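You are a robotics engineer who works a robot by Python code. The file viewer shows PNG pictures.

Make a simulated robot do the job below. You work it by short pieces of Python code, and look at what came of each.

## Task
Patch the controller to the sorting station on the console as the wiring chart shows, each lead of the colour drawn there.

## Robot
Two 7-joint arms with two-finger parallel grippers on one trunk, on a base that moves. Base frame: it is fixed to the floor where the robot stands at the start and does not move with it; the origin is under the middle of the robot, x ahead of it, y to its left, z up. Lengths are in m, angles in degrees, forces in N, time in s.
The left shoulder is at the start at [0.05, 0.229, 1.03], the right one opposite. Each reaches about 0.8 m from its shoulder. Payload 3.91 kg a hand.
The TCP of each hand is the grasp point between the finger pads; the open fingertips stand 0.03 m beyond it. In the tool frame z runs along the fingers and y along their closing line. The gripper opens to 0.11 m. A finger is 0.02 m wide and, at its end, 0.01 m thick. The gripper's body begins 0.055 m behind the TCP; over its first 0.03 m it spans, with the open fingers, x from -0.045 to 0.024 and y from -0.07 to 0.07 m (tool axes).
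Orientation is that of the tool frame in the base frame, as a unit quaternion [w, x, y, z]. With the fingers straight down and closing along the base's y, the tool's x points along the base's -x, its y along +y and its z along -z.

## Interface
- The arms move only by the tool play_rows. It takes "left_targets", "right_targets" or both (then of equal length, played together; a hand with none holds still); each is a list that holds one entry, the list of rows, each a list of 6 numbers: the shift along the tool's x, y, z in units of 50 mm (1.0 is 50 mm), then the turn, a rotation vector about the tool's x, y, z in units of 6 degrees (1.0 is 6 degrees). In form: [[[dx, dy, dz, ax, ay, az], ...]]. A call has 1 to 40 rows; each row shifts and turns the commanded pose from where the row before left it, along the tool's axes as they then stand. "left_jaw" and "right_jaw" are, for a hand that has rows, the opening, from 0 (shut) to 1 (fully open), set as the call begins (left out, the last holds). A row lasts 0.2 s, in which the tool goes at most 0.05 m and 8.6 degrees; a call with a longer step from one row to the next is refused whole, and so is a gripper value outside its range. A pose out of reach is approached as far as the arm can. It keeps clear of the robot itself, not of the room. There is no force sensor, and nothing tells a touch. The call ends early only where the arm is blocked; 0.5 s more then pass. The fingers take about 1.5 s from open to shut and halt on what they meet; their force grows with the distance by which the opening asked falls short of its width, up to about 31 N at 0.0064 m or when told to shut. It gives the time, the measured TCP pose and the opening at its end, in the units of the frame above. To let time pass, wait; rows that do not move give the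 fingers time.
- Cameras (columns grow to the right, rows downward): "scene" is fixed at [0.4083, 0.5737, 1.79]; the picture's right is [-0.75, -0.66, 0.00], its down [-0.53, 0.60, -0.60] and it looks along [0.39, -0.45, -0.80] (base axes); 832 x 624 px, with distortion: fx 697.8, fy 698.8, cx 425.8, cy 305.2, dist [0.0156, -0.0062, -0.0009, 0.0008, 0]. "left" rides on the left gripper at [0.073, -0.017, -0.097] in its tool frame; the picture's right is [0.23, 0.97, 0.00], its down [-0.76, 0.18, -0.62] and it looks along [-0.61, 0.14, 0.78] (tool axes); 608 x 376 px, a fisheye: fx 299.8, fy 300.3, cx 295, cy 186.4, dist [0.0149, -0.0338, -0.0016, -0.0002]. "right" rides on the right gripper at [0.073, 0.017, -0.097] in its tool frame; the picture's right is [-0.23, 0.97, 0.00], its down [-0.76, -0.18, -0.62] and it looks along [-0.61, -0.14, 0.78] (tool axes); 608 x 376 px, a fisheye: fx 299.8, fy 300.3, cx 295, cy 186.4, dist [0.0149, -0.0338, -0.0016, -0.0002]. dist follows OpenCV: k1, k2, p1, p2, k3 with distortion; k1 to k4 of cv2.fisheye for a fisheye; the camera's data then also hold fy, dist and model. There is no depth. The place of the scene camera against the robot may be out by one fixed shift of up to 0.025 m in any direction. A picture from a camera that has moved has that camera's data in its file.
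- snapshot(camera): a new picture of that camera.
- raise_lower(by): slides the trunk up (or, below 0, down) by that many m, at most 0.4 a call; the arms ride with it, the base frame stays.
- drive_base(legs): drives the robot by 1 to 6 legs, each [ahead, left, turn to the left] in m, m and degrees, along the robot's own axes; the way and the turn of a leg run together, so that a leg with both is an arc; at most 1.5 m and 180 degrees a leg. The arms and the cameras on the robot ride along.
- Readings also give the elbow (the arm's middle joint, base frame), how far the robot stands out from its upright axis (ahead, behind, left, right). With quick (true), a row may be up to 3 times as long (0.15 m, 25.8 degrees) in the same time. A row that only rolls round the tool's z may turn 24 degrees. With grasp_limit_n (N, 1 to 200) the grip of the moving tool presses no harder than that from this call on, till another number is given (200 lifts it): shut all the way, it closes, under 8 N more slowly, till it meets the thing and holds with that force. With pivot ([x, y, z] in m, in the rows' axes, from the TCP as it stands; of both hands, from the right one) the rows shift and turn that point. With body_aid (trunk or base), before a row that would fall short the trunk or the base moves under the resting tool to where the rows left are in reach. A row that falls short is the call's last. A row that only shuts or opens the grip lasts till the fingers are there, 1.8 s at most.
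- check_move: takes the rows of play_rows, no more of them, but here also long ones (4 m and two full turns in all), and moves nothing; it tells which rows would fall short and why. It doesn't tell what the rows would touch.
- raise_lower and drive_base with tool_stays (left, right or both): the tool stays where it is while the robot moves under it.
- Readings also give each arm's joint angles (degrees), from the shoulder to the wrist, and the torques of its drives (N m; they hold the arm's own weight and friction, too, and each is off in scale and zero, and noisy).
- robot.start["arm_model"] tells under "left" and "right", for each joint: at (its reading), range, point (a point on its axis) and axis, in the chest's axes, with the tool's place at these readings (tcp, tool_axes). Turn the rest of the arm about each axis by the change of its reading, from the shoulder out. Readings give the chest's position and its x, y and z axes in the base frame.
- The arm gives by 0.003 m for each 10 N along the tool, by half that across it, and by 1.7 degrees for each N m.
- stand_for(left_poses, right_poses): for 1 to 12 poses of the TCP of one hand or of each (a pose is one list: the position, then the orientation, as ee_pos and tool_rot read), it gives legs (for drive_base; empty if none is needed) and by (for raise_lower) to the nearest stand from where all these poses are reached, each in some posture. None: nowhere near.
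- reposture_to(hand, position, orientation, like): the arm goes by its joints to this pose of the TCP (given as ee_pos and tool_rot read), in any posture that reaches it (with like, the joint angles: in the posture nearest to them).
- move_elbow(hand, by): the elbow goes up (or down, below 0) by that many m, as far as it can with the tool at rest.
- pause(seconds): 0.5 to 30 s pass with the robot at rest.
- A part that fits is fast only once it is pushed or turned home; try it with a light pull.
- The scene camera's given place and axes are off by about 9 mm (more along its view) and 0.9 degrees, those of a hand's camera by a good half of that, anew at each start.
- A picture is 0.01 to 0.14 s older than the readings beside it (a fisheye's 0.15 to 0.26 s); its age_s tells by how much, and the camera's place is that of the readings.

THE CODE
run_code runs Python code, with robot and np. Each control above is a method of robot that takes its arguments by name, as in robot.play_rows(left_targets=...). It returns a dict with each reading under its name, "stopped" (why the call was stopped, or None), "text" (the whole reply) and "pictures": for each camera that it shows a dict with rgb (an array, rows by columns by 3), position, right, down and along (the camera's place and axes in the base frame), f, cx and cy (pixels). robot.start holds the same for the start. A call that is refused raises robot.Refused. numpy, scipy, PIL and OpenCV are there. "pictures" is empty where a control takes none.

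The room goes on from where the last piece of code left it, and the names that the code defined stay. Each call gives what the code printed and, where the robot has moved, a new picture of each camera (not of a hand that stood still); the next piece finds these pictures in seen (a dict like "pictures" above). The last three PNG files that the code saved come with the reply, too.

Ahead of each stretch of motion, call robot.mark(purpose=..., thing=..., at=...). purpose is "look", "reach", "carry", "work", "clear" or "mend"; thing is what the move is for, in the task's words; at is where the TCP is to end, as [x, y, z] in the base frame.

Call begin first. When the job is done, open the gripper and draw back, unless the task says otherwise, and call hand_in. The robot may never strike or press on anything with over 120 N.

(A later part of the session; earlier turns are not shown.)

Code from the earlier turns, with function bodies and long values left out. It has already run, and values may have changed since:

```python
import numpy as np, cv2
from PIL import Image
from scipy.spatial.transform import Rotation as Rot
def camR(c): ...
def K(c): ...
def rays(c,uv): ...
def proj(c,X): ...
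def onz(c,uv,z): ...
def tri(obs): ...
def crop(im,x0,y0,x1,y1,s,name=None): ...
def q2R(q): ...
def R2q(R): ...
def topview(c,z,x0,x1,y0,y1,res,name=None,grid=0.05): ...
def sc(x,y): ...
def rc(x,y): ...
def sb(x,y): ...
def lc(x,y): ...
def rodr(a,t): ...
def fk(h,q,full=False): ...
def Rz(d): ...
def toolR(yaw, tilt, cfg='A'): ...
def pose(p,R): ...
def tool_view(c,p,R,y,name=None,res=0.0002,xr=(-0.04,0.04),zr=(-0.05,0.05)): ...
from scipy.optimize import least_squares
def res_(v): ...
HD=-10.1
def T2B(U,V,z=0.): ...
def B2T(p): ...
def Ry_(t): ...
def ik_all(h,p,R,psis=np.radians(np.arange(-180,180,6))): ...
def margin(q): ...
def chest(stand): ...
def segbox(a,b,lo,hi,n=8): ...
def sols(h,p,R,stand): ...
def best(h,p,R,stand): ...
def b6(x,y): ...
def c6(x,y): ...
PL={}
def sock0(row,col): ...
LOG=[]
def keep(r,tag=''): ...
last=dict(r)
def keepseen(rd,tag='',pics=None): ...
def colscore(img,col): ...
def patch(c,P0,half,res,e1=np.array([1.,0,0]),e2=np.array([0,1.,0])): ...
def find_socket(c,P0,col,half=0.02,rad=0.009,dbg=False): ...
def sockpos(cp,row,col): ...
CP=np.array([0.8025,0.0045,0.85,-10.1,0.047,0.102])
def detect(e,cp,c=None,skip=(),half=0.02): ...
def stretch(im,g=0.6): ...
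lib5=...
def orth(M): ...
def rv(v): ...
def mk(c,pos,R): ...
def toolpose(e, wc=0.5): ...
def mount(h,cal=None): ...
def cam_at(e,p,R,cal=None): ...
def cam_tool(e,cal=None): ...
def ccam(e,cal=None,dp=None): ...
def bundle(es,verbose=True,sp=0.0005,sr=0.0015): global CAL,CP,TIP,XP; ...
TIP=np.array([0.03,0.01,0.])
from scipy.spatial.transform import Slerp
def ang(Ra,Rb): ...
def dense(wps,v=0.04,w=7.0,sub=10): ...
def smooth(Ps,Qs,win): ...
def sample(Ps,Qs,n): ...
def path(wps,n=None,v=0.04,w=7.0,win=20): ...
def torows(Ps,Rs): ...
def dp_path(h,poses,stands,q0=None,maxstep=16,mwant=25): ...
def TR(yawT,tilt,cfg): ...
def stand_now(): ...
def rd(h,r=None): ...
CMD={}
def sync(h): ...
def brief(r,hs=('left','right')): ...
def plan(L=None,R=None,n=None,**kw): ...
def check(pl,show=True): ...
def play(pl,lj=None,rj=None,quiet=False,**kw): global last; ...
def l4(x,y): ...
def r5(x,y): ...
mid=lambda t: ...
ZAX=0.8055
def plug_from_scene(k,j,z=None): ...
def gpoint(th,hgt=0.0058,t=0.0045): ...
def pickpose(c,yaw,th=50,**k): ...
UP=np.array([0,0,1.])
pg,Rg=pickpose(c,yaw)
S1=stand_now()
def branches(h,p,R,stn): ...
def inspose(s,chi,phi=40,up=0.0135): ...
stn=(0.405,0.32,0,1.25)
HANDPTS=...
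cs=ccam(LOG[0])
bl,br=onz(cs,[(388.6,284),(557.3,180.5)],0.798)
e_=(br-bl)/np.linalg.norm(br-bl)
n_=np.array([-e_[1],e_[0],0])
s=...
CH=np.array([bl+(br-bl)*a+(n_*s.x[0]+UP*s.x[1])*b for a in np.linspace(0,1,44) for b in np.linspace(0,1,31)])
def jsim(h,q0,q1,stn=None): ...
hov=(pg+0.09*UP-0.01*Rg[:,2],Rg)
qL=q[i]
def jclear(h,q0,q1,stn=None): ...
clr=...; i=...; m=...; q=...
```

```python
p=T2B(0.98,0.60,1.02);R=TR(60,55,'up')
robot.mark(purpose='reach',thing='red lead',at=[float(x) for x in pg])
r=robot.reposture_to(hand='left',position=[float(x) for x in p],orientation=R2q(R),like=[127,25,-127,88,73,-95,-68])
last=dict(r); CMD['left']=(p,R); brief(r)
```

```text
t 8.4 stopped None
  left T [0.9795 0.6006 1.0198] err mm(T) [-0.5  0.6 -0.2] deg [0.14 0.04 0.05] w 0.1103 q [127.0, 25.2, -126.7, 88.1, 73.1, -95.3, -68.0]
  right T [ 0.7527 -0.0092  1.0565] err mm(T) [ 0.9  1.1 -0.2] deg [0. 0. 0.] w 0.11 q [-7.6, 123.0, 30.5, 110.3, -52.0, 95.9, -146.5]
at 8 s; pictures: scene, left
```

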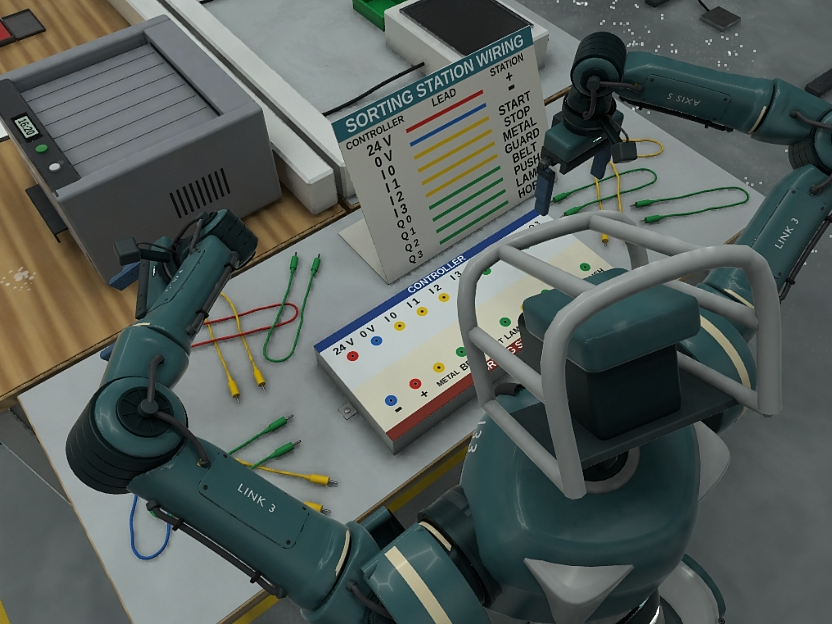

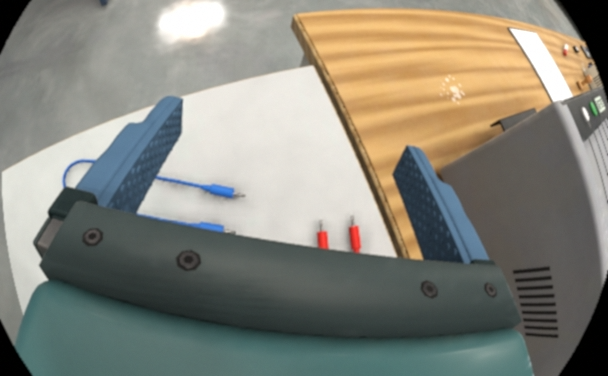

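```python
E=keepseen(last,'Lhigh'); eH=E['left']; cl=ccam(eH)
print(B2T(onz(cl,[(322.5,241),(355,238),(222,191)],ZAX)), B2T(plug_from_scene('red',1)[0]),B2T(plug_from_scene('red',0)[0]),B2T(plug_from_scene('blue',0)[0]))
hov=(pg+0.05*UP,Rg)
pl=plan(L=[hov]); c=check(pl)
if 'short' not in c['text']: r=play(pl,lj=0.29)
```

```text
[[1.0418 0.5656 0.8055]
 [1.0795 0.554  0.8055]
 [0.9562 0.6569 0.8055]] [1.0415 0.5648 0.8055] [1.0809 0.5561 0.8055] [0.9576 0.658  0.8055]
check: every row is in reach
t 10.1 stopped None
  left T [1.0341 0.5477 0.8738] err mm(T) [-1.6  2.1 -1.2] deg [0.08 0.07 0.05] w 0.0317 q [102.8, 6.9, -126.2, 55.5, 76.4, -93.4, -61.1]
at 10 s; pictures: scene, left
```

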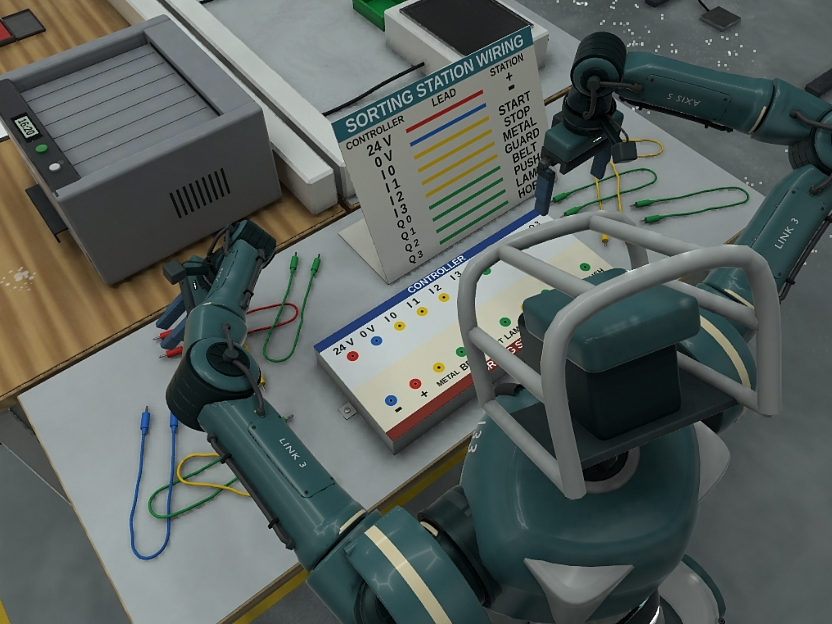

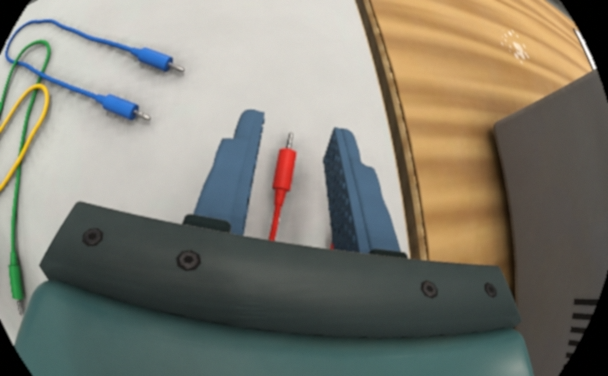

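```python
E=keepseen(last,'Lhov'); e=E['left']; eV=e
for wc in(0,1): print(B2T(toolpose(e,wc)[0]-CMD['left'][0])*1000, B2T(toolpose(eH,wc)[0])*1000)
c0,Rc=stand_now(); pf,Rf=fk('left',last['left_joint angles']); print('fk',B2T(c0+Rc@pf-CMD['left'][0])*1000, last['chest position'],last['chest axes'])
cl=ccam(e)
def axview(c,P0,yaw,res=0.0001,half=(0.04,0.015)):
    d=Rz(yaw)@np.array([1.,0,0]); n=np.cross(UP,d)
    A,B=np.meshgrid(np.arange(-half[1],half[1],res),np.arange(-half[0],half[0],res),indexing='ij')
    uv=proj(c,P0+B.ravel()[:,None]*d-A.ravel()[:,None]*n).astype(np.float32)
    o=cv2.remap(c['rgb'],uv[:,0].reshape(A.shape),uv[:,1].reshape(A.shape),cv2.INTER_CUBIC); o2=o.copy()
    for g in np.arange(0,o.shape[1],0.005/res): cv2.line(o2,(int(g),0),(int(g),o.shape[0]),(0,255,255),1)
    for g in np.arange(0,o.shape[0],0.005/res): cv2.line(o2,(0,int(g)),(o.shape[1],int(g)),(0,255,255),1)
    return cv2.addWeighted(o,0.75,o2,0.25,0)
c_,y_=plug_from_scene('red',1)
ims=[axview(cl,c_,y_)]+[axview(cl,*plug_from_scene('blue',j)) for j in(0,1)]
Image.fromarray(np.vstack(ims)).save('a.png')
crop(e['c']['rgb'],230,100,370,220,8,'b.png')
```

```text
[-1.6217  2.0526 -1.1626] [ 979.4583  600.5713 1019.8   ]
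[-0.2331 -0.4927  0.1519] [ 978.7651  599.491  1019.6594]
fk [-0.5078  0.3163  0.238 ] [0.4556, 0.2464, 1.03] [[0.9846, -0.1748, -0.0001], [0.1748, 0.9846, 0.0001], [0.0, -0.0001, 1.0]]
at 10 s; pictures: a.png, b.png
```

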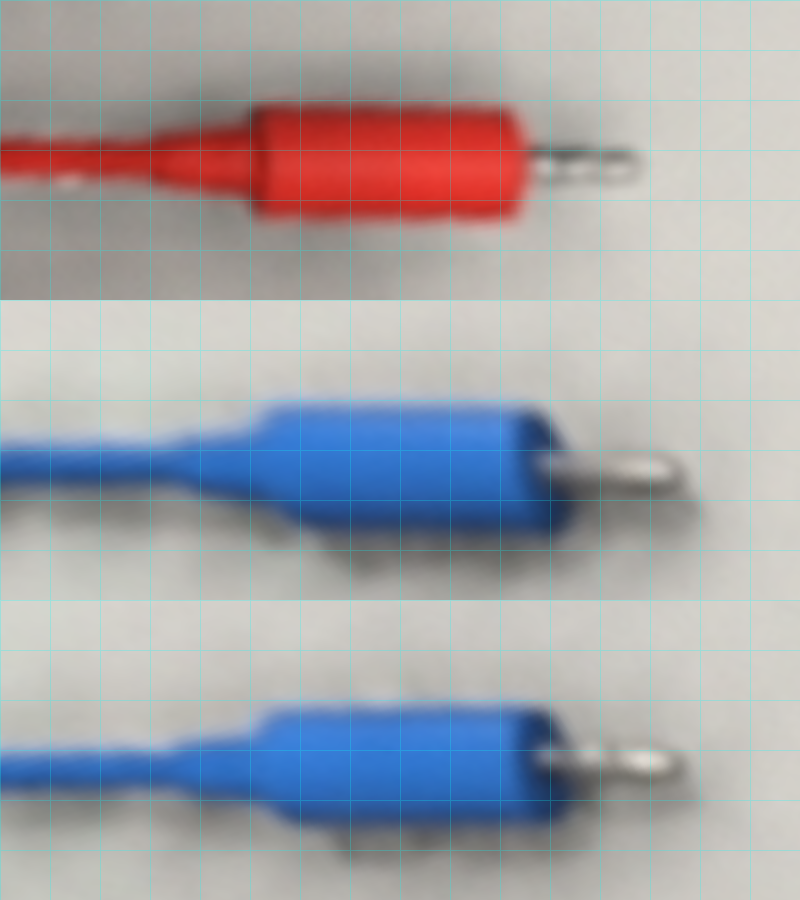

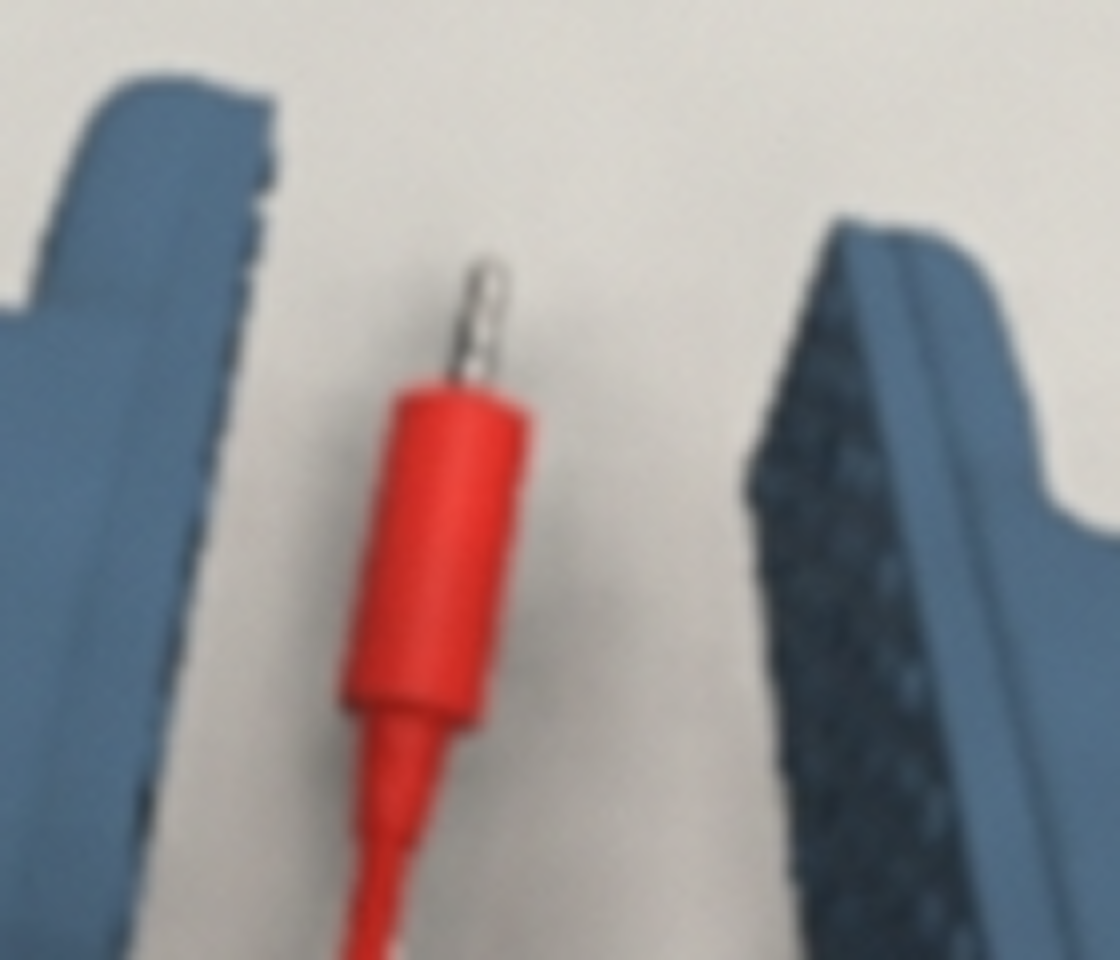

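```python
lib7=r'''
from scipy import ndimage as ndi
PR,PLEN,PIN=0.00575,0.026,0.012
def chroma(img,col):
    f=img.astype(np.float32); r,g,b=f[...,0],f[...,1],f[...,2]
    return {'r':r-(g+b)/2,'b':b-r,'g':g-(r+b)/2,'y':(r+g)/2-b}[col]
def frame(a):
    a=a/np.linalg.norm(a); e1=np.cross(a,[0,0,1.] if abs(a[2])<0.9 else [1.,0,0]); e1/=np.linalg.norm(e1); return a,e1,np.cross(a,e1)
_t=np.linspace(0,2*np.pi,48,endpoint=False)
def hull(c,X,a,s0,r0,s1,r1):
    a,e1,e2=frame(a); ring=np.cos(_t)[:,None]*e1+np.sin(_t)[:,None]*e2
    uv=proj(c,np.vstack([X+s0*a+r0*ring,X+s1*a+r1*ring,X+(s0+s1)/2*a+(r0+r1)/2*ring])); ix=cv2.convexHull(uv.astype(np.float32),returnPoints=False)[:,0]
    return uv[ix]
def plug_hulls(c,X,a,dims=None):
    r,L,pin=dims or (PR,PLEN,PIN)
    return hull(c,X,a,-L/2,r,L/2,r),hull(c,X,a,-L/2-0.010,0.0022,-L/2,0.0035),hull(c,X,a,L/2,0.0019,L/2+pin,0.0019)
def sdist(H,pts):
    A=H;B=np.roll(H,-1,0);D=B-A;l2=(D*D).sum(1)+1e-12
    V=pts[:,None]-A[None]; t=np.clip((V*D).sum(2)/l2,0,1); d=np.linalg.norm(V-t[...,None]*D,axis=2).min(1)
    cr=D[None,:,0]*V[...,1]-D[None,:,1]*V[...,0]; ins=(cr>=0).all(1)|(cr<=0).all(1)
    return np.where(ins,-d,d)
def contour(H,step):
    Hc=np.vstack([H,H[:1]]); s=np.r_[0,np.cumsum(np.linalg.norm(np.diff(Hc,axis=0),axis=1))]; t=np.arange(0,s[-1],step)
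    f=lambda t:np.stack([np.interp(t%s[-1],s,Hc[:,0]),np.interp(t%s[-1],s,Hc[:,1])],1)
    p=f(t); T=f(t+0.3)-f(t-0.3); T/=np.linalg.norm(T,axis=1)[:,None]; n=np.c_[T[:,1],-T[:,0]]
    if ((p-H.mean(0))*n).sum()<0: n=-n
    T2=f(t+1.2)-f(t-1.2); straight=np.linalg.norm(T2,axis=1)/2.4
    return p,n,straight
def edge_pts(c,col,X,a,rng,occ=None,ch=None,dims=None):
    Hb,Hr,Hp=plug_hulls(c,X,a,dims); ch=chroma(c['rgb'],col) if ch is None else ch; out=[]
    for k,(H,O) in enumerate(((Hb,Hr),(Hr,Hb))):
        p,n,stt=contour(H,0.7); ok=(sdist(O,p)>1.2)&(sdist(Hp,p)>1.2)&(stt>0.93)
        if k==1:
            ax=proj(c,[X+0.005*a,X-0.02*a]); ax=ax[0]-ax[1]; ax/=np.linalg.norm(ax); ok&=np.abs(n@ax)<0.4
        for Ho in (occ or []): ok&=sdist(Ho,p)>1.5
        ok&=(p[:,0]>3)&(p[:,0]<ch.shape[1]-4)&(p[:,1]>3)&(p[:,1]<ch.shape[0]-4)
        p,n=p[ok],n[ok]
        if len(p)==0: continue
        ts=np.arange(-rng,rng+0.01,0.25); Q=p[:,None]+n[:,None]*ts[None,:,None]
        pr=ndi.map_coordinates(ch,[Q[...,1],Q[...,0]],order=3,mode='nearest'); g=-ndi.gaussian_filter1d(pr,2,axis=1,order=1)*4
        j=g[:,1:-1].argmax(1)+1; i=np.arange(len(p)); g0,g1,g2=g[i,j-1],g[i,j],g[i,j+1]
        off=ts[j]+0.25*np.clip((g0-g2)/(2*(g0-2*g1+g2)-1e-9),-1,1); good=(g1>6)&(j>1)&(j<len(ts)-2)
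        for ii in np.nonzero(good)[0]: out.append((*(p[ii]+n[ii]*off[ii]),k,g1[ii]))
    return np.array(out).reshape(-1,4)
def fit_plug(views,col,par,x0,prior=None,iters=(5,3,2,2),dims=None,bsd=0.3):
    """views: list of (cam, occluders); par(x)->(X,a) ; returns x, info"""
    x=np.array(x0,float); nb=len(views); b=np.zeros(nb); chs=[chroma(c['rgb'],col) for c,_ in views]
    for rng in iters:
        X,a=par(x); Es=[edge_pts(c,col,X,a,rng,o,ch,dims) for (c,o),ch in zip(views,chs)]
        def f(z,parts=False):
            X,a=par(z[:len(x)]); r=[]
            for (c,o),Ep,bb in zip(views,Es,z[len(x):]):
                if len(Ep)==0: r.append(np.zeros(0)); continue
                Hb,Hr,_=plug_hulls(c,X,a,dims); d=np.where(Ep[:,2]==0,sdist(Hb,Ep[:,:2]),sdist(Hr,Ep[:,:2]))-bb
                r.append(d if parts else d/0.5*np.where(Ep[:,2]==0,1,0.5)*np.minimum(1,Ep[:,3]/20))
            if parts: return r
            r.append(z[len(x):]/bsd*2)
            if prior is not None: r.append(2*np.asarray(prior(z[:len(x)])))
            return np.concatenate(r)
        s=least_squares(f,np.r_[x,b],loss='soft_l1',f_scale=0.6,diff_step=None,x_scale=np.r_[np.full(len(x),1.),np.full(nb,1.)],max_nfev=25)
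        x,b=s.x[:len(x)],s.x[len(x):]
    sd=2*np.sqrt(np.diag(np.linalg.pinv(s.jac.T@s.jac)))[:len(x)]
    return x,dict(sd=sd,b=b,E=Es,n=[len(e) for e in Es],rms=[round(float(np.median(np.abs(r))*1.48),2) if len(r) else None for r in f(s.x,True)])
def show_plug(c,X,a,Ep=None,half=40,s=6,extra=(),occ=(),ctr=None):
    u=proj(c,X if ctr is None else ctr)[0]; x0,y0=int(u[0]-half),int(u[1]-half)
    M=np.array([[s,0,-(x0-.5)*s-.5],[0,s,-(y0-.5)*s-.5]],float); o=cv2.warpAffine(np.ascontiguousarray(c['rgb']),M,(2*half*s,2*half*s),flags=cv2.INTER_CUBIC)
    T=lambda P_:((P_@M[:,:2].T+M[:,2])*16).astype(np.int32)
    o2=o.copy()
    for H in plug_hulls(c,X,a): cv2.polylines(o2,[T(H)],True,(255,0,255),1,cv2.LINE_AA,4)
    for H in occ: cv2.polylines(o2,[T(H)],True,(255,128,0),1,cv2.LINE_AA,4)
    for H in extra: cv2.polylines(o2,[T(H)],True,(0,255,255),1,cv2.LINE_AA,4)
    if Ep is not None:
        for p in T(Ep[:,:2]): cv2.circle(o2,tuple(int(v) for v in p),16,(255,255,255),-1,cv2.LINE_AA,4)
    return cv2.addWeighted(o,0.3,o2,0.7,0)
def dirv(yaw,pitch=0.): return np.array([np.cos(np.radians(yaw))*np.cos(np.radians(pitch)),np.sin(np.radians(yaw))*np.cos(np.radians(pitch)),np.sin(np.radians(pitch))])
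def fit_lying(c,col,c0,yaw0,z=None,occ=None,iters=(6,4,2,2)):
    z=ZAX if z is None else z
    par=lambda x:(np.array([c0[0]+x[0]/1000,c0[1]+x[1]/1000,z]),dirv(yaw0+x[2]))
    x,info=fit_plug([(c,occ)],col,par,[0,0,0],iters=iters); return par(x)[0],yaw0+x[2],info
'''
open('lib7.py','w').write(lib7); exec(lib7)
eV['tips']={(1,-1):(264.1,111.4),(1,1):(334.1,126.2),(-1,1):(322.4,160.4)}
eL1=LOG[5];eR1=LOG[4]
ims=[]
for e,lst in((LOG[0],[(k,j) for k in PL for j in(0,1)]),(eV,[('red',1),('blue',0),('blue',1)]),(eH,[('red',0),('red',1),('blue',0)]),(eL1,[('yLn',0),('yLn',1),('gLn',0),('gLn',1),('red',0),('red',1),('gLf',0),('gLf',1),('yLf',1)]),(eR1,[('gR2',0),('gR2',1),('yR1',0),('yR1',1),('gR1',1)])):
    c=ccam(e); e['pts']={}
    for k,j in lst:
        X,yw,info=fit_lying(c,k[0],*plug_from_scene(k,j),iters=(3,2,2) if e['cam']=='scene' else (5,3,2,2))
        print(e['i'],k,j,B2T(X),round(yw-HD,1),info['n'],info['rms'],info['b'].round(2))
        if not(e is eH and k=='red'): e['pts'][(k,j)]=proj(c,X)[0]
        if e is eV or (e is eH) or (k=='red'): ims.append(show_plug(c,X,dirv(yw),info['E'][0],half=32,s=5))
ims=ims[:10]; Image.fromarray(np.vstack([np.hstack(ims[:5]),np.hstack(ims[5:])])).save('a.png')
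```

```text
0 blue 0 [0.9564 0.6593 0.8055] -31.7 [56] [0.11] [-0.26]
0 blue 1 [0.9319 0.6232 0.8055] -28.8 [57] [0.07] [-0.23]
0 gLn 0 [0.8241 0.5047 0.8055] -93.7 [57] [0.13] [-0.4]
0 gLn 1 [0.782  0.5193 0.8055] -97.9 [61] [0.15] [-0.41]
0 yLn 0 [0.7095 0.5061 0.8055] -140.2 [61] [0.07] [-0.23]
0 yLn 1 [0.6818 0.5376 0.8055] -141.9 [62] [0.07] [-0.23]
0 red 0 [1.08   0.5509 0.8055] 73.5 [52] [0.07] [-0.43]
0 red 1 [1.0429 0.5643 0.8055] 73.1 [57] [0.1] [-0.37]
0 yLf 0 [0.9208 0.5254 0.8055] 166.4 [51] [0.13] [-0.2]
0 yLf 1 [0.9161 0.4829 0.8055] 167.5 [50] [0.1] [-0.27]
0 gLf 0 [1.0787 0.3098 0.8055] -41.6 [45] [0.2] [-0.42]
0 gLf 1 [1.049  0.2831 0.8055] -49.1 [42] [0.18] [-0.39]
0 gR1 0 [ 0.8898 -0.1853  0.8055] 80.7 [38] [0.15] [-0.52]
0 gR1 1 [ 0.8488 -0.1738  0.8055] 82.1 [39] [0.11] [-0.5]
0 yR1 0 [ 0.768  -0.1745  0.8055] 134.7 [38] [0.15] [-0.26]
0 yR1 1 [ 0.7423 -0.2055  0.8055] 141.0 [40] [0.16] [-0.25]
0 gR2 0 [ 0.7754 -0.2976  0.8055] 64.5 [39] [0.16] [-0.55]
0 gR2 1 [ 0.7378 -0.2778  0.8055] 64.8 [44] [0.12] [-0.5]
0 yR2 0 [ 1.0101 -0.3188  0.8055] 44.2 [38] [0.06] [-0.49]
0 yR2 1 [ 0.9798 -0.2892  0.8055] 46.9 [40] [0.09] [-0.36]
11 red 1 [1.0421 0.5624 0.8055] 72.5 [169] [0.12] [-0.52]
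11 blue 0 [0.9577 0.6559 0.8055] -31.6 [126] [0.17] [-0.54]
11 blue 1 [0.9335 0.6202 0.8055] -29.1 [129] [0.18] [-0.53]
8 red 0 [1.0797 0.5552 0.8055] 73.9 [75] [0.12] [-0.46]
8 red 1 [1.0415 0.5639 0.8055] 73.6 [54] [0.11] [-0.53]
8 blue 0 [0.9559 0.6577 0.8055] -31.4 [83] [0.12] [-0.42]
5 yLn 0 [0.7104 0.5069 0.8055] -140.1 [62] [0.07] [-0.35]
5 yLn 1 [0.6824 0.538  0.8055] -142.9 [59] [0.08] [-0.35]
5 gLn 0 [0.8244 0.5082 0.8055] -93.4 [54] [0.12] [-0.55]
5 gLn 1 [0.7823 0.523  0.8055] -97.4 [56] [0.14] [-0.61]
5 red 0 [1.081  0.5511 0.8055] 75.2 [32] [0.1] [-0.51]
5 red 1 [1.0426 0.5618 0.8055] 72.4 [34] [0.1] [-0.5]
5 gLf 0 [1.0753 0.3131 0.8055] -43.4 [40] [0.09] [-0.67]
5 gLf 1 [1.0504 0.282  0.8055] -48.8 [46] [0.1] [-0.67]
5 yLf 1 [0.9144 0.4833 0.8055] 166.8 [50] [0.07] [-0.38]
4 gR2 0 [ 0.776  -0.2944  0.8055] 65.4 [50] [0.18] [-0.6]
4 gR2 1 [ 0.7374 -0.2774  0.8055] 64.8 [55] [0.12] [-0.63]
4 yR1 0 [ 0.7686 -0.175   0.8055] 134.1 [70] [0.14] [-0.42]
4 yR1 1 [ 0.7404 -0.204   0.8055] 140.3 [67] [0.13] [-0.41]
4 gR1 1 [ 0.8486 -0.171   0.8055] 81.8 [60] [0.11] [-0.62]
at 10 s; pictures: a.png
```

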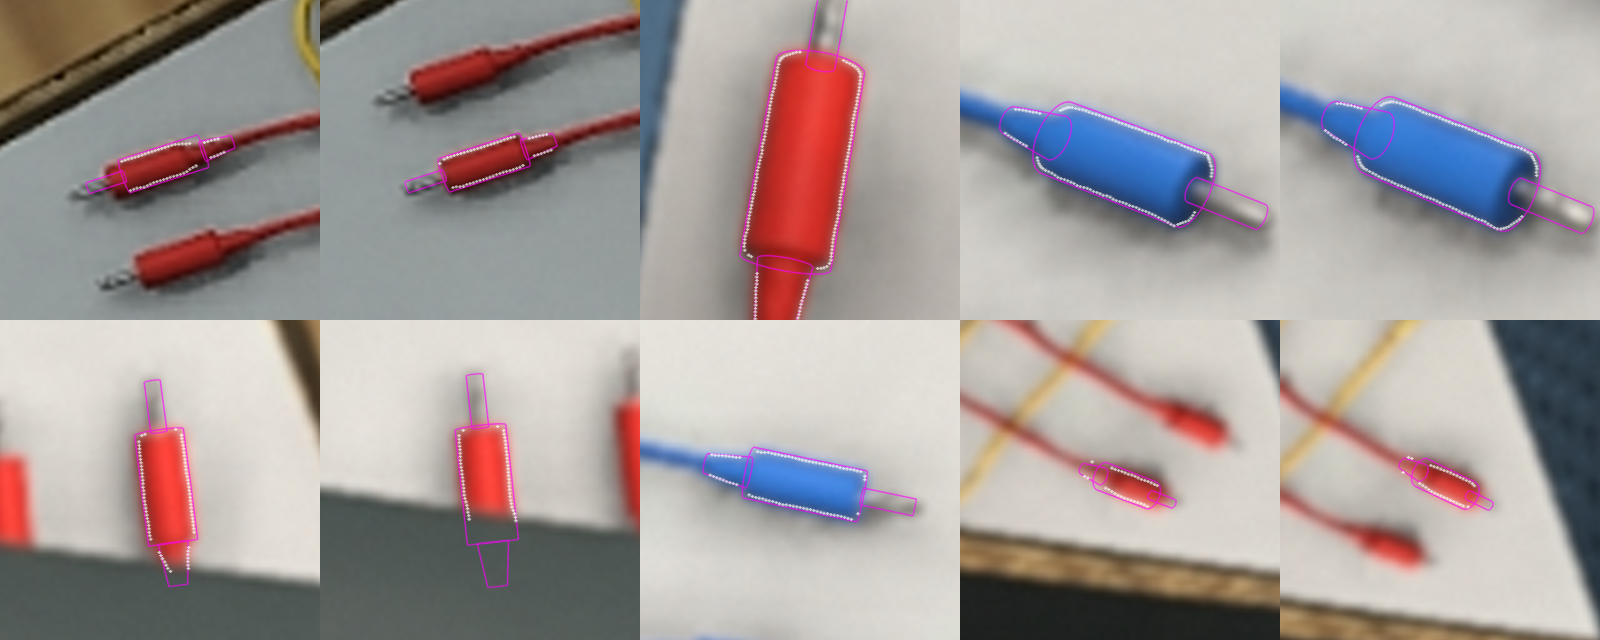

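```python
lib8=r'''
def coarse(c,col,X,a,rng=14,occ=None):
    """best image shift of the plug's outline"""
    Hb,Hr,Hp=plug_hulls(c,X,a); Hc=hull(c,X,a,-PLEN/2-0.016,0.002,-PLEN/2-0.01,0.002)
    al=np.vstack([Hb,Hr,Hc]); lo=np.floor(al.min(0)).astype(int)-5; hi=np.ceil(al.max(0)).astype(int)+6
    m=np.zeros(((hi-lo)[1]*4,(hi-lo)[0]*4),np.uint8)
    for H in(Hb,Hr,Hc): cv2.fillConvexPoly(m,np.round(((H-lo+.5)*4-.5)*16).astype(np.int32),255,cv2.LINE_8,4)
    m=cv2.resize(m,tuple(int(v) for v in hi-lo),interpolation=cv2.INTER_AREA).astype(np.float32)/255
    ch=np.clip(colscore(c['rgb'],col) if col!='b' else chroma(c['rgb'],'b')/400-0.1,0,None); pad=rng+80
    ch=cv2.copyMakeBorder(ch.astype(np.float32),pad,pad,pad,pad,cv2.BORDER_CONSTANT,0)
    sub=ch[lo[1]+pad-rng:hi[1]+pad+rng,lo[0]+pad-rng:hi[0]+pad+rng]
    sub=np.minimum(sub,np.percentile(sub,99.5)*0.7)
    rs=cv2.matchTemplate(np.ascontiguousarray(sub.astype(np.float32)),m,cv2.TM_CCOEFF_NORMED); j,i=np.unravel_index(rs.argmax(),rs.shape)
    return np.array([i-rng,j-rng],float),float(rs.max())
def fit_lying(c,col,c0,yaw0,z=None,occ=None,rng=12,yaws=(0,)):
    z=ZAX if z is None else z; c0=np.array([c0[0],c0[1],z])
    sc_=[(coarse(c,col,c0,dirv(yaw0+dy),rng),dy) for dy in yaws]; (sh,q),dy=max(sc_,key=lambda t:t[0][1]); yaw0=yaw0+dy
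    c0=onz(c,proj(c,c0)[0]+sh,z)[0]
    par=lambda x:(np.array([c0[0]+x[0]/1000,c0[1]+x[1]/1000,z]),dirv(yaw0+x[2]))
    x,info=fit_plug([(c,occ)],col,par,[0,0,0],iters=(3,2,2),bsd=1.); info['q']=q; return par(x)[0],yaw0+x[2],info
'''
open('lib8.py','w').write(lib8); exec(lib8)
ims=[];LY={}
for e,lst in((LOG[0],[(k,j) for k in PL for j in(0,1)]),(eV,[('red',1),('blue',0),('blue',1)]),(eH,[('blue',0)]),(eL1,[('yLn',0),('yLn',1),('gLn',0),('gLn',1),('red',0),('red',1),('gLf',0),('gLf',1),('yLf',1)]),(eR1,[('gR2',0),('gR2',1),('yR1',0),('yR1',1),('gR1',1)])):
    c=ccam(e); e['pts']={}
    for k,j in lst:
        X,yw,info=fit_lying(c,k[0],*plug_from_scene(k,j),rng=8)
        if e['cam']=='scene': LY[(k,j)]=(X,yw)
        e['pts'][(k,j)]=proj(c,X)[0]
        ims.append(show_plug(c,X,dirv(yw),info['E'][0],half=20 if e is not eV else 40,s=4 if e is not eV else 2))
cnt={}
for e in(LOG[0],eV,eH,eL1,eR1):
    for k in e['pts']: cnt[k]=cnt.get(k,0)+1
LOG[0]['pts']={k:v for k,v in LOG[0]['pts'].items() if cnt[k]>1}
ims+=[ims[0]*0]*(40-len(ims)); Image.fromarray(np.vstack([np.hstack(ims[i:i+10]) for i in range(0,40,10)])).save('a.png')
XP={}; BA=[LOG[0],LOG[1],eL1,eR1,eH,eV]
s=bundle(BA,2)
for k,v in XP.items(): print(k,B2T(v))
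```

```text
scene [ -1.763    4.6422 -18.7452] [-0.0143  0.0001 -0.8536] sd [2.21 1.98 1.96] [0.08 0.11 0.09]
left [-4.5545  2.0524  1.598 ] [ 0.1764 -0.4736 -0.0188] sd [0.98 0.32 1.53] [0.1  0.16 0.09]
right [ 3.7842 -2.2695  2.8695] [-0.2248  0.4359 -0.999 ] sd [0.88 0.26 1.53] [0.08 0.11 0.07]
CP [  0.7855   0.0133   0.8482 -10.9898   0.0461   0.1001] sd [0.0008 0.0004 0.002  0.0751 0.0001 0.0002] TIP [0.0286 0.0095 0.0007] [0.0015 0.0001 0.0008]
   (0, 'scene', 's', 20) 0.04;   (0, 'scene', 'p', 16) 0.21;   (1, 'right', 's', 1) 0.02;   (5, 'left', 's', 12) 0.05;   (5, 'left', 'p', 9) 0.25;   (5, 'left', 't', 4) 0.51;   (4, 'right', 's', 20) 0.05;   (4, 'right', 'p', 5) 0.15;   (4, 'right', 't', 4) 0.2;   (8, 'left', 'p', 1) 0.06;   (11, 'left', 'p', 3) 0.04;   (11, 'left', 't', 3) 0.97;
dp rms 0.058361388570405896 0.015383876428785649
('blue', 0) [0.9569 0.6594 0.8021]
('blue', 1) [0.9323 0.6231 0.802 ]
('gLf', 0) [1.0739 0.3119 0.8073]
('gLf', 1) [1.0498 0.2823 0.8032]
('gLn', 0) [0.821  0.5053 0.8092]
('gLn', 1) [0.7792 0.5199 0.8094]
('gR1', 1) [ 0.8438 -0.1667  0.813 ]
('gR2', 0) [ 0.7749 -0.2956  0.8053]
('gR2', 1) [ 0.7367 -0.2762  0.8064]
('red', 0) [1.078  0.5511 0.8059]
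('red', 1) [1.0431 0.5641 0.8024]
('yLf', 1) [0.9134 0.4831 0.8058]
('yLn', 0) [0.7086 0.5062 0.8055]
('yLn', 1) [0.6807 0.5375 0.8053]
('yR1', 0) [ 0.7697 -0.1784  0.7991]
('yR1', 1) [ 0.7389 -0.2005  0.8106]
at 10 s; pictures: a.png
```

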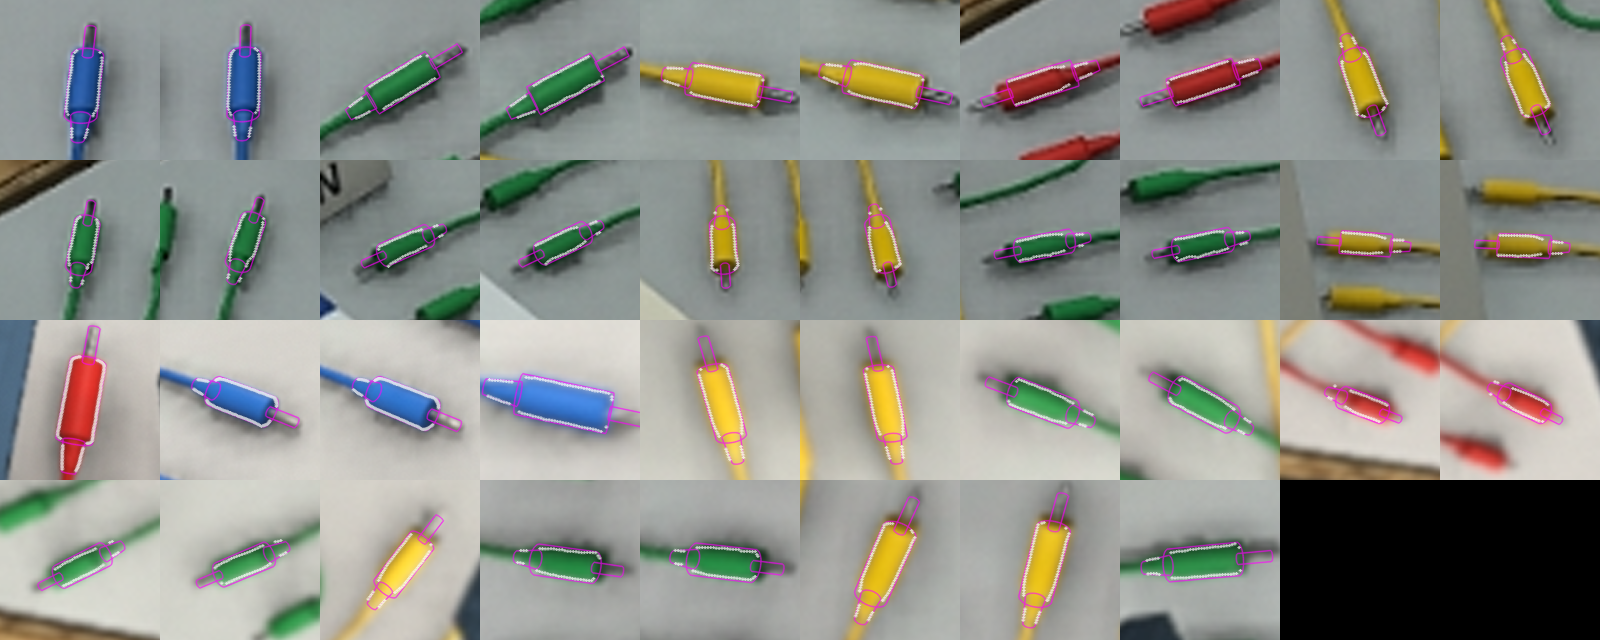

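```python
lib5=lib5.replace("x[24:27],x[27:o]","x[24:28],x[28:o]").replace("o=27+6*len(hs)","o=28+6*len(hs)").replace("np.array([0.03,0.01,0]))/np.array([0.003,0.0005,0.001])","np.array([0.03,0.01,0,0]))/np.array([0.003,0.0005,0.001,0.001])").replace("sy*e['w']/2","sy*(e['w']/2+tip[3])").replace("sd[24:27]","sd[24:28]")
open('lib5.py','w').write(lib5); exec(lib5); TIP=np.r_[TIP[:3],0.]
good={('blue',0),('blue',1),('red',1),('yLn',0),('yLn',1)}
for e in BA:
    if 'pts' in e: e['pts']={k:v for k,v in e['pts'].items() if k in good}
s=bundle(BA,2); print({k:round(XP[k][2],4) for k in good})
def wrench(h,r1,r0):
    """force on the fingertip (table axes, N) from the change of the drive torques"""
    q=r1[h+'_joint angles']; p,R,ps,axs=fk(h,q,True); pt=p+R@np.array([0,0,0.03])
    J=np.cross(axs,pt-ps); dt=np.array(r1[h+'_joint torques'])-np.array(r0[h+'_joint torques'])
    W=1/np.array([0.6,0.6,0.4,0.4,0.08,0.08,0.08]); F=np.linalg.lstsq(np.vstack([J*W[:,None],np.eye(3)/20]),np.r_[-dt*W,0,0,0],rcond=None)[0]
    return B2T(stand_now()[1]@F).round(1),dt.round(2)
def fkpose(h,r=None):
    r=r or last; c0=np.array(r['chest position']); Rc=orth(np.array(r['chest axes']).T); p,R=fk(h,r[h+'_joint angles']); return c0+Rc@p,Rc@R
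ZAX=0.803
X,yw,info=fit_lying(ccam(eV),'r',*LY[('red',1)]); print(B2T(X),yw-HD,info['rms'])
pg,Rg=pickpose(X,yw,hgt=0.0047); print(B2T(pg-CMD['left'][0]))
r0=last
r=play(plan(L=[(pg+0.008*UP,Rg,0.6),(pg,Rg,0.25)],win=10))
print(wrench('left',last,r0),B2T(fkpose('left')[0]-pg)*1000)
```

```text
scene [ -2.0663   4.8243 -18.1933] [-0.0358 -0.0074 -0.8793] sd [2.45 2.03 1.96] [0.09 0.12 0.09]
left [-3.9297  1.9913  0.1141] [ 0.2015 -0.4445 -0.0017] sd [0.98 0.3  1.54] [0.1  0.17 0.09]
right [ 4.4993 -2.0753  1.6145] [-0.2426  0.4292 -0.9923] sd [0.87 0.28 1.52] [0.08 0.11 0.07]
CP [  0.7847   0.0135   0.8499 -11.0072   0.0461   0.1   ] sd [0.0008 0.0004 0.002  0.0753 0.0001 0.0002] TIP [0.0292 0.0096 0.0002 0.0008] [0.0015 0.0001 0.0008 0.0002]
   (0, 'scene', 's', 20) 0.04;   (0, 'scene', 'p', 5) 0.15;   (1, 'right', 's', 1) 0.02;   (5, 'left', 's', 12) 0.05;   (5, 'left', 'p', 3) 0.17;   (5, 'left', 't', 4) 0.5;   (4, 'right', 's', 20) 0.05;   (4, 'right', 't', 4) 0.2;   (8, 'left', 'p', 1) 0.07;   (11, 'left', 'p', 3) 0.03;   (11, 'left', 't', 3) 0.48;
dp rms 0.05846816253009543 0.01367668943218388
{('blue', 1): np.float64(0.8033), ('red', 1): np.float64(0.8036), ('yLn', 1): np.float64(0.807), ('blue', 0): np.float64(0.8034), ('yLn', 0): np.float64(0.8072)}
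[1.0428 0.5639 0.803 ] 72.5792150307349 [0.13]
[ 0.0009 -0.0016 -0.0507]
t 11.2 stopped None
  left T [1.037  0.5447 0.8276] err mm(T) [0.5 0.7 3.3] deg [ 0.17 -0.14  0.13] w 0.0318 q [95.5, 6.1, -123.9, 52.1, 70.8, -91.5, -59.4]
(array([0.7, 1.1, 3.3]), array([-2.11, -0.89,  0.06,  0.56,  0.69,  0.31,  0.09])) [0.7061 0.2844 2.2298]
at 11 s; pictures: scene, left
```

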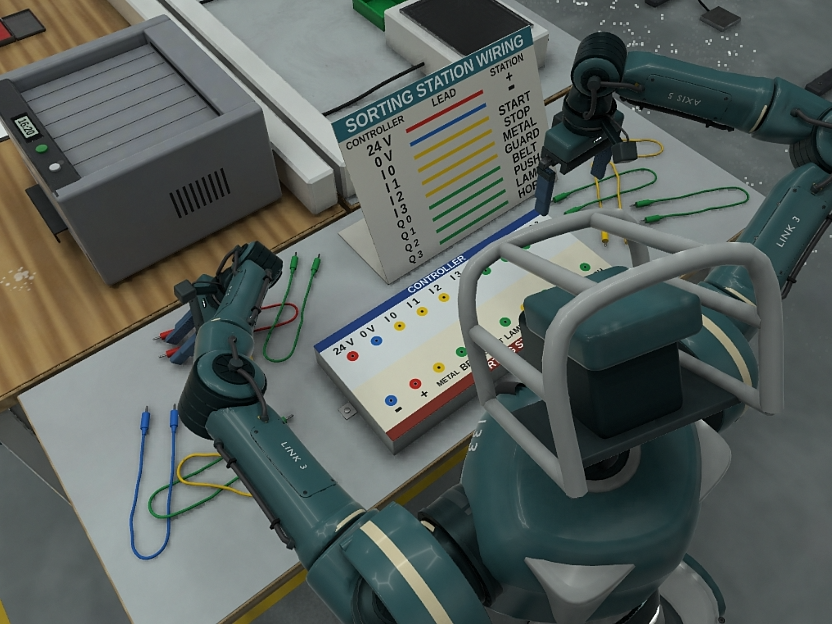

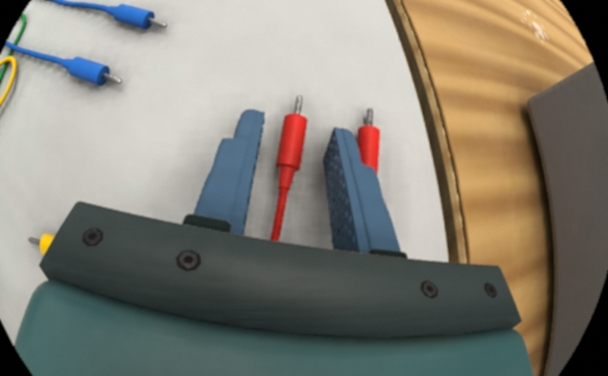

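```python
E=keepseen(last,'Lgrasp'); eG=E['left']; eG['pts']={}
print('pic',B2T(toolpose(eG,1)[0]-pg)*1000)
c=ccam(eG); ims=[]
for k in[('red',1),('blue',0),('blue',1)]:
    X_,yw_,info=fit_lying(c,k[0][0],XP[k],LY[k][1],rng=8); eG['pts'][k]=proj(c,X_)[0]; print(k,B2T(X_),B2T(XP[k]),info['rms'],info['b']); ims.append(show_plug(c,X_,dirv(yw_),info['E'][0],half=45,s=5))
Image.fromarray(np.hstack(ims)).save('a.png')
BA.append(eG); s=bundle(BA,2); print({k:round(XP[k][2],4) for k in good}); print(eG['dp'])
p,R=toolpose(eG); p=p+eG['dp'][:3]; print('corner z',(p+R@np.array([TIP[2]-TIP[1],0,TIP[0]]))[2],'plug in tool',R.T@(XP[('red',1)]-p),gpoint(50,hgt=0.0047)[0])
```

```text
pic [ 2.2417 -0.0974  2.1051]
('red', 1) [1.0438 0.565  0.803 ] [1.0427 0.5636 0.8036] [0.15] [-0.1875]
('blue', 0) [0.9567 0.6611 0.803 ] [0.9564 0.659  0.8034] [0.21] [-0.3102]
('blue', 1) [0.9314 0.6244 0.803 ] [0.9318 0.6226 0.8033] [0.21] [-0.1662]
scene [ -1.6854   4.6278 -18.2649] [-0.04   -0.0117 -0.8762] sd [2.43 2.03 1.94] [0.09 0.11 0.09]
left [-4.5036  1.9456 -0.1589] [ 0.1898 -0.3844 -0.0169] sd [0.93 0.3  1.5 ] [0.1  0.17 0.09]
right [ 4.0777 -2.0818  1.3926] [-0.2437  0.4288 -0.9945] sd [0.84 0.27 1.48] [0.08 0.11 0.07]
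CP [  0.785    0.0134   0.8502 -11.002    0.0461   0.1   ] sd [0.0008 0.0004 0.0019 0.0746 0.0001 0.0002] TIP [ 0.029   0.0096 -0.0002  0.0008] [0.0014 0.0001 0.0008 0.0002]
   (0, 'scene', 's', 20) 0.03;   (0, 'scene', 'p', 5) 0.14;   (1, 'right', 's', 1) 0.02;   (5, 'left', 's', 12) 0.05;   (5, 'left', 'p', 3) 0.19;   (5, 'left', 't', 4) 0.51;   (4, 'right', 's', 20) 0.05;   (4, 'right', 't', 4) 0.2;   (8, 'left', 'p', 1) 0.14;   (11, 'left', 'p', 3) 0.16;   (11, 'left', 't', 3) 0.48;   (14, 'left', 'p', 3) 0.15;
dp rms 0.19846055384453615 0.015152553304078097
{('blue', 1): np.float64(0.8039), ('red', 1): np.float64(0.8041), ('yLn', 1): np.float64(0.8075), ('blue', 0): np.float64(0.8038), ('yLn', 0): np.float64(0.8077)}
[-0.0004 -0.0003 -0.0004 -0.0003 -0.0001  0.0002]
corner z 0.8005636744803135 plug in tool [-0.0044 -0.0008  0.03  ] [-0.0033  0.      0.0294]
at 11 s; pictures: a.png
```

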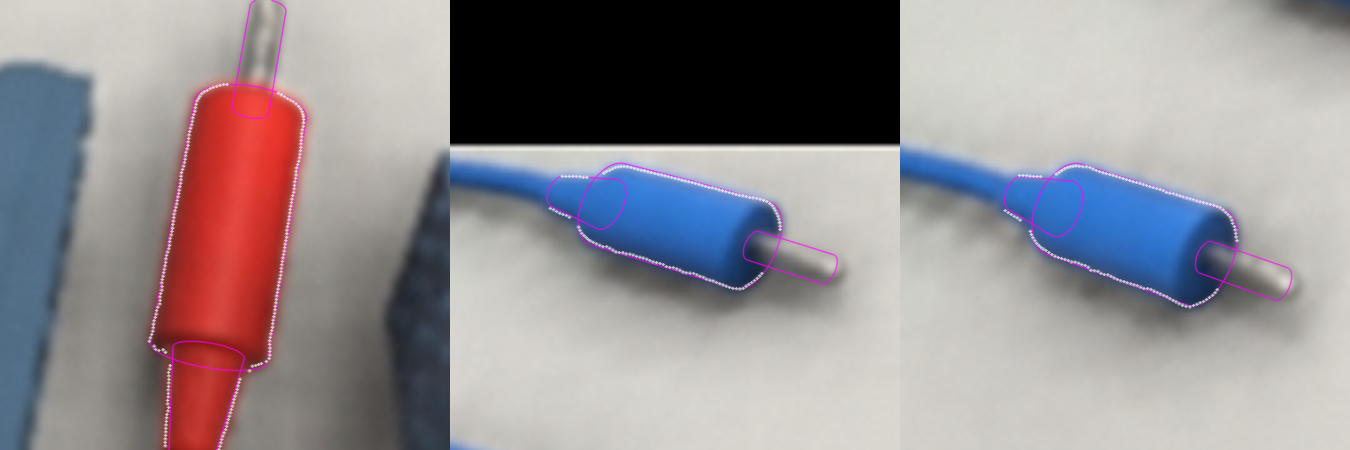

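```python
ZAX=0.8053; ZTAB=0.7996
def still(h,n=1): 
    p,R=CMD[h]; return {h:(np.array([p]*(n+1)),np.array([R]*(n+1)))}
def lin(h,p1,n=1,R1=None,hold=0):
    p,R=CMD[h]; R1=R if R1 is None else R1; t=np.r_[np.linspace(0,1,n+1),np.ones(hold)]
    return {h:(p+t[:,None]*(p1-p),Slerp([0,1],Rot.from_matrix([R,R1]))(t).as_matrix())}
r0=last
r=play(lin('left',pg+0.002*UP-0.0005*Rg[:,1],1,hold=3),lj=0)
print(wrench('left',last,r0),B2T(fkpose('left')[0]-CMD['left'][0])*1000)
```

```text
t 12.1 stopped None
  left T [1.0367 0.5439 0.8275] err mm(T) [ 0.6 -0.2  1.2] deg [ 0.35 -0.18  0.2 ] w 0.0107 q [95.5, 6.1, -124.0, 52.2, 70.7, -91.7, -59.2]
(array([ 0.1,  0.2, -1.2]), array([ 1.31,  0.37, -0.01,  0.19, -0.13, -0.07,  0.  ])) [0.7043 0.7048 0.1466]
at 12 s; pictures: scene, left
```

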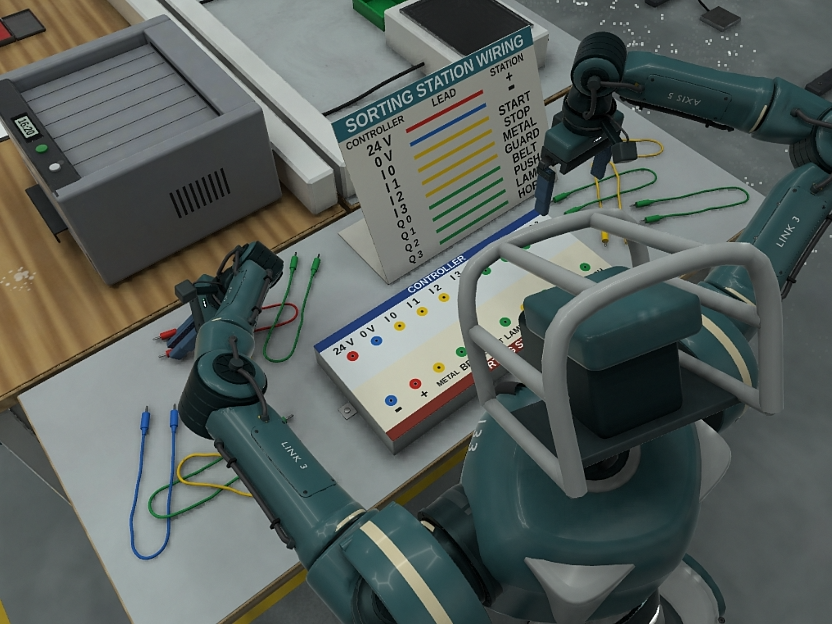

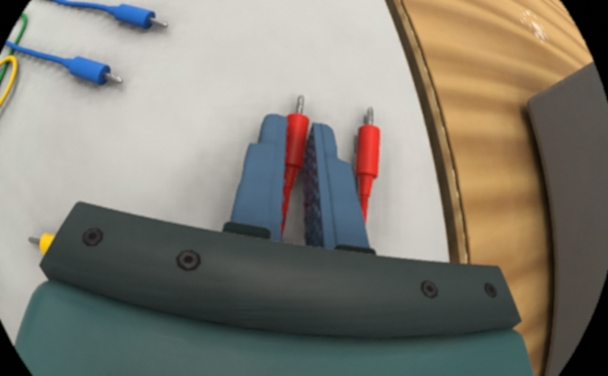

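```python
E=keepseen(last,'Lclosed'); eC=E['left']
crop(eC['c']['rgb'],250,85,350,215,7,'a.png')
def yt(R):
    """table yaw and signed tilt of a tool frame whose closing line is level"""
    y=B2T(R[:,1]); yaw=np.degrees(np.arctan2(y[0],-y[1])); d=Rz(HD)@dirv(yaw)
    return yaw,np.degrees(np.arctan2(R[:,2]@d,-R[2,2]))
def W(h,*pts):
    """waypoints (table xyz of TCP, yaw, signed tilt[, speed]); yaw is unwrapped, the first taken nearest to the present"""
    p0,R0_=CMD[h]; y0,t0=yt(R0_); out=[]; first=True
    for w_ in pts:
        p1=T2B(*w_[0]); y1,t1=w_[1],w_[2]; k=w_[3] if len(w_)>3 else 1.
        if first: y0+=360*round((y1-y0)/360); first=False
        n=max(1,int(np.ceil(max(abs(y1-y0),abs(t1-t0))/20)))
        for i in range(1,n+1):
            f=i/n; out.append((p0+f*(p1-p0),TR(y0+f*(y1-y0),t0+f*(t1-t0),'up'),k))
        p0,y0,t0=p1,y1,t1
    return out
def sim(pl,stn=None,full=False):
    for h in pl:
        d=dp_path(h,list(zip(*pl[h])),[stn or stand_now()]*len(pl[h][0]),None if stn else np.array(last[h+'_joint angles']))
        if d['fail'] is not None: print(h,d); continue
        H=np.array([HANDPTS@R.T+p for p,R in zip(*pl[h])]).reshape(-1,3)
        print(h,'rows',len(pl[h][0])-1,'min margin %d clr %d chart %.3f'%(d['m'].min(),d['clr'].min()*1000,np.linalg.norm(H[:,None]-CH[None,::3],axis=2).min()),'end q',d['q'][-1].round(),'psi',d['psi'][[0,-1]])
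        if full: print(np.c_[d['q'],d['m'],d['clr']*1000,d['psi']].round(0))
def go(pl,**k):
    sim(pl); c=check(pl,False)
    if 'every row' not in c['text']: print('NOT PLAYED',c['text']); return None
    return play(pl,**k)
print(yt(CMD['left'][1]))
p0=B2T(CMD['left'][0])
pl=plan(L=W('left',(p0+[0,0,0.03],72.6,50,0.5),((0.99,0.49,1.0),85,20,0.7)))
robot.mark(purpose='carry',thing='red lead',at=[float(x) for x in T2B(0.80,0.42,1.32)])
r=go(pl)
```

```text
(np.float64(72.5792150307349), np.float64(50.0))
left rows 10 min margin 18 clr 44 chart 0.169 end q [ 121.    8. -128.   53.  116.  -96.  -62.] psi [120. 132.]
t 14.6 stopped None
  left T [0.9886 0.4886 1.0002] err mm(T) [-1.4 -1.4  0.2] deg [-0.03  0.14 -0.23] w 0.0107 q [111.5, 12.3, -103.0, 52.8, 94.4, -107.2, -59.4]
at 15 s; pictures: scene, left, a.png
```

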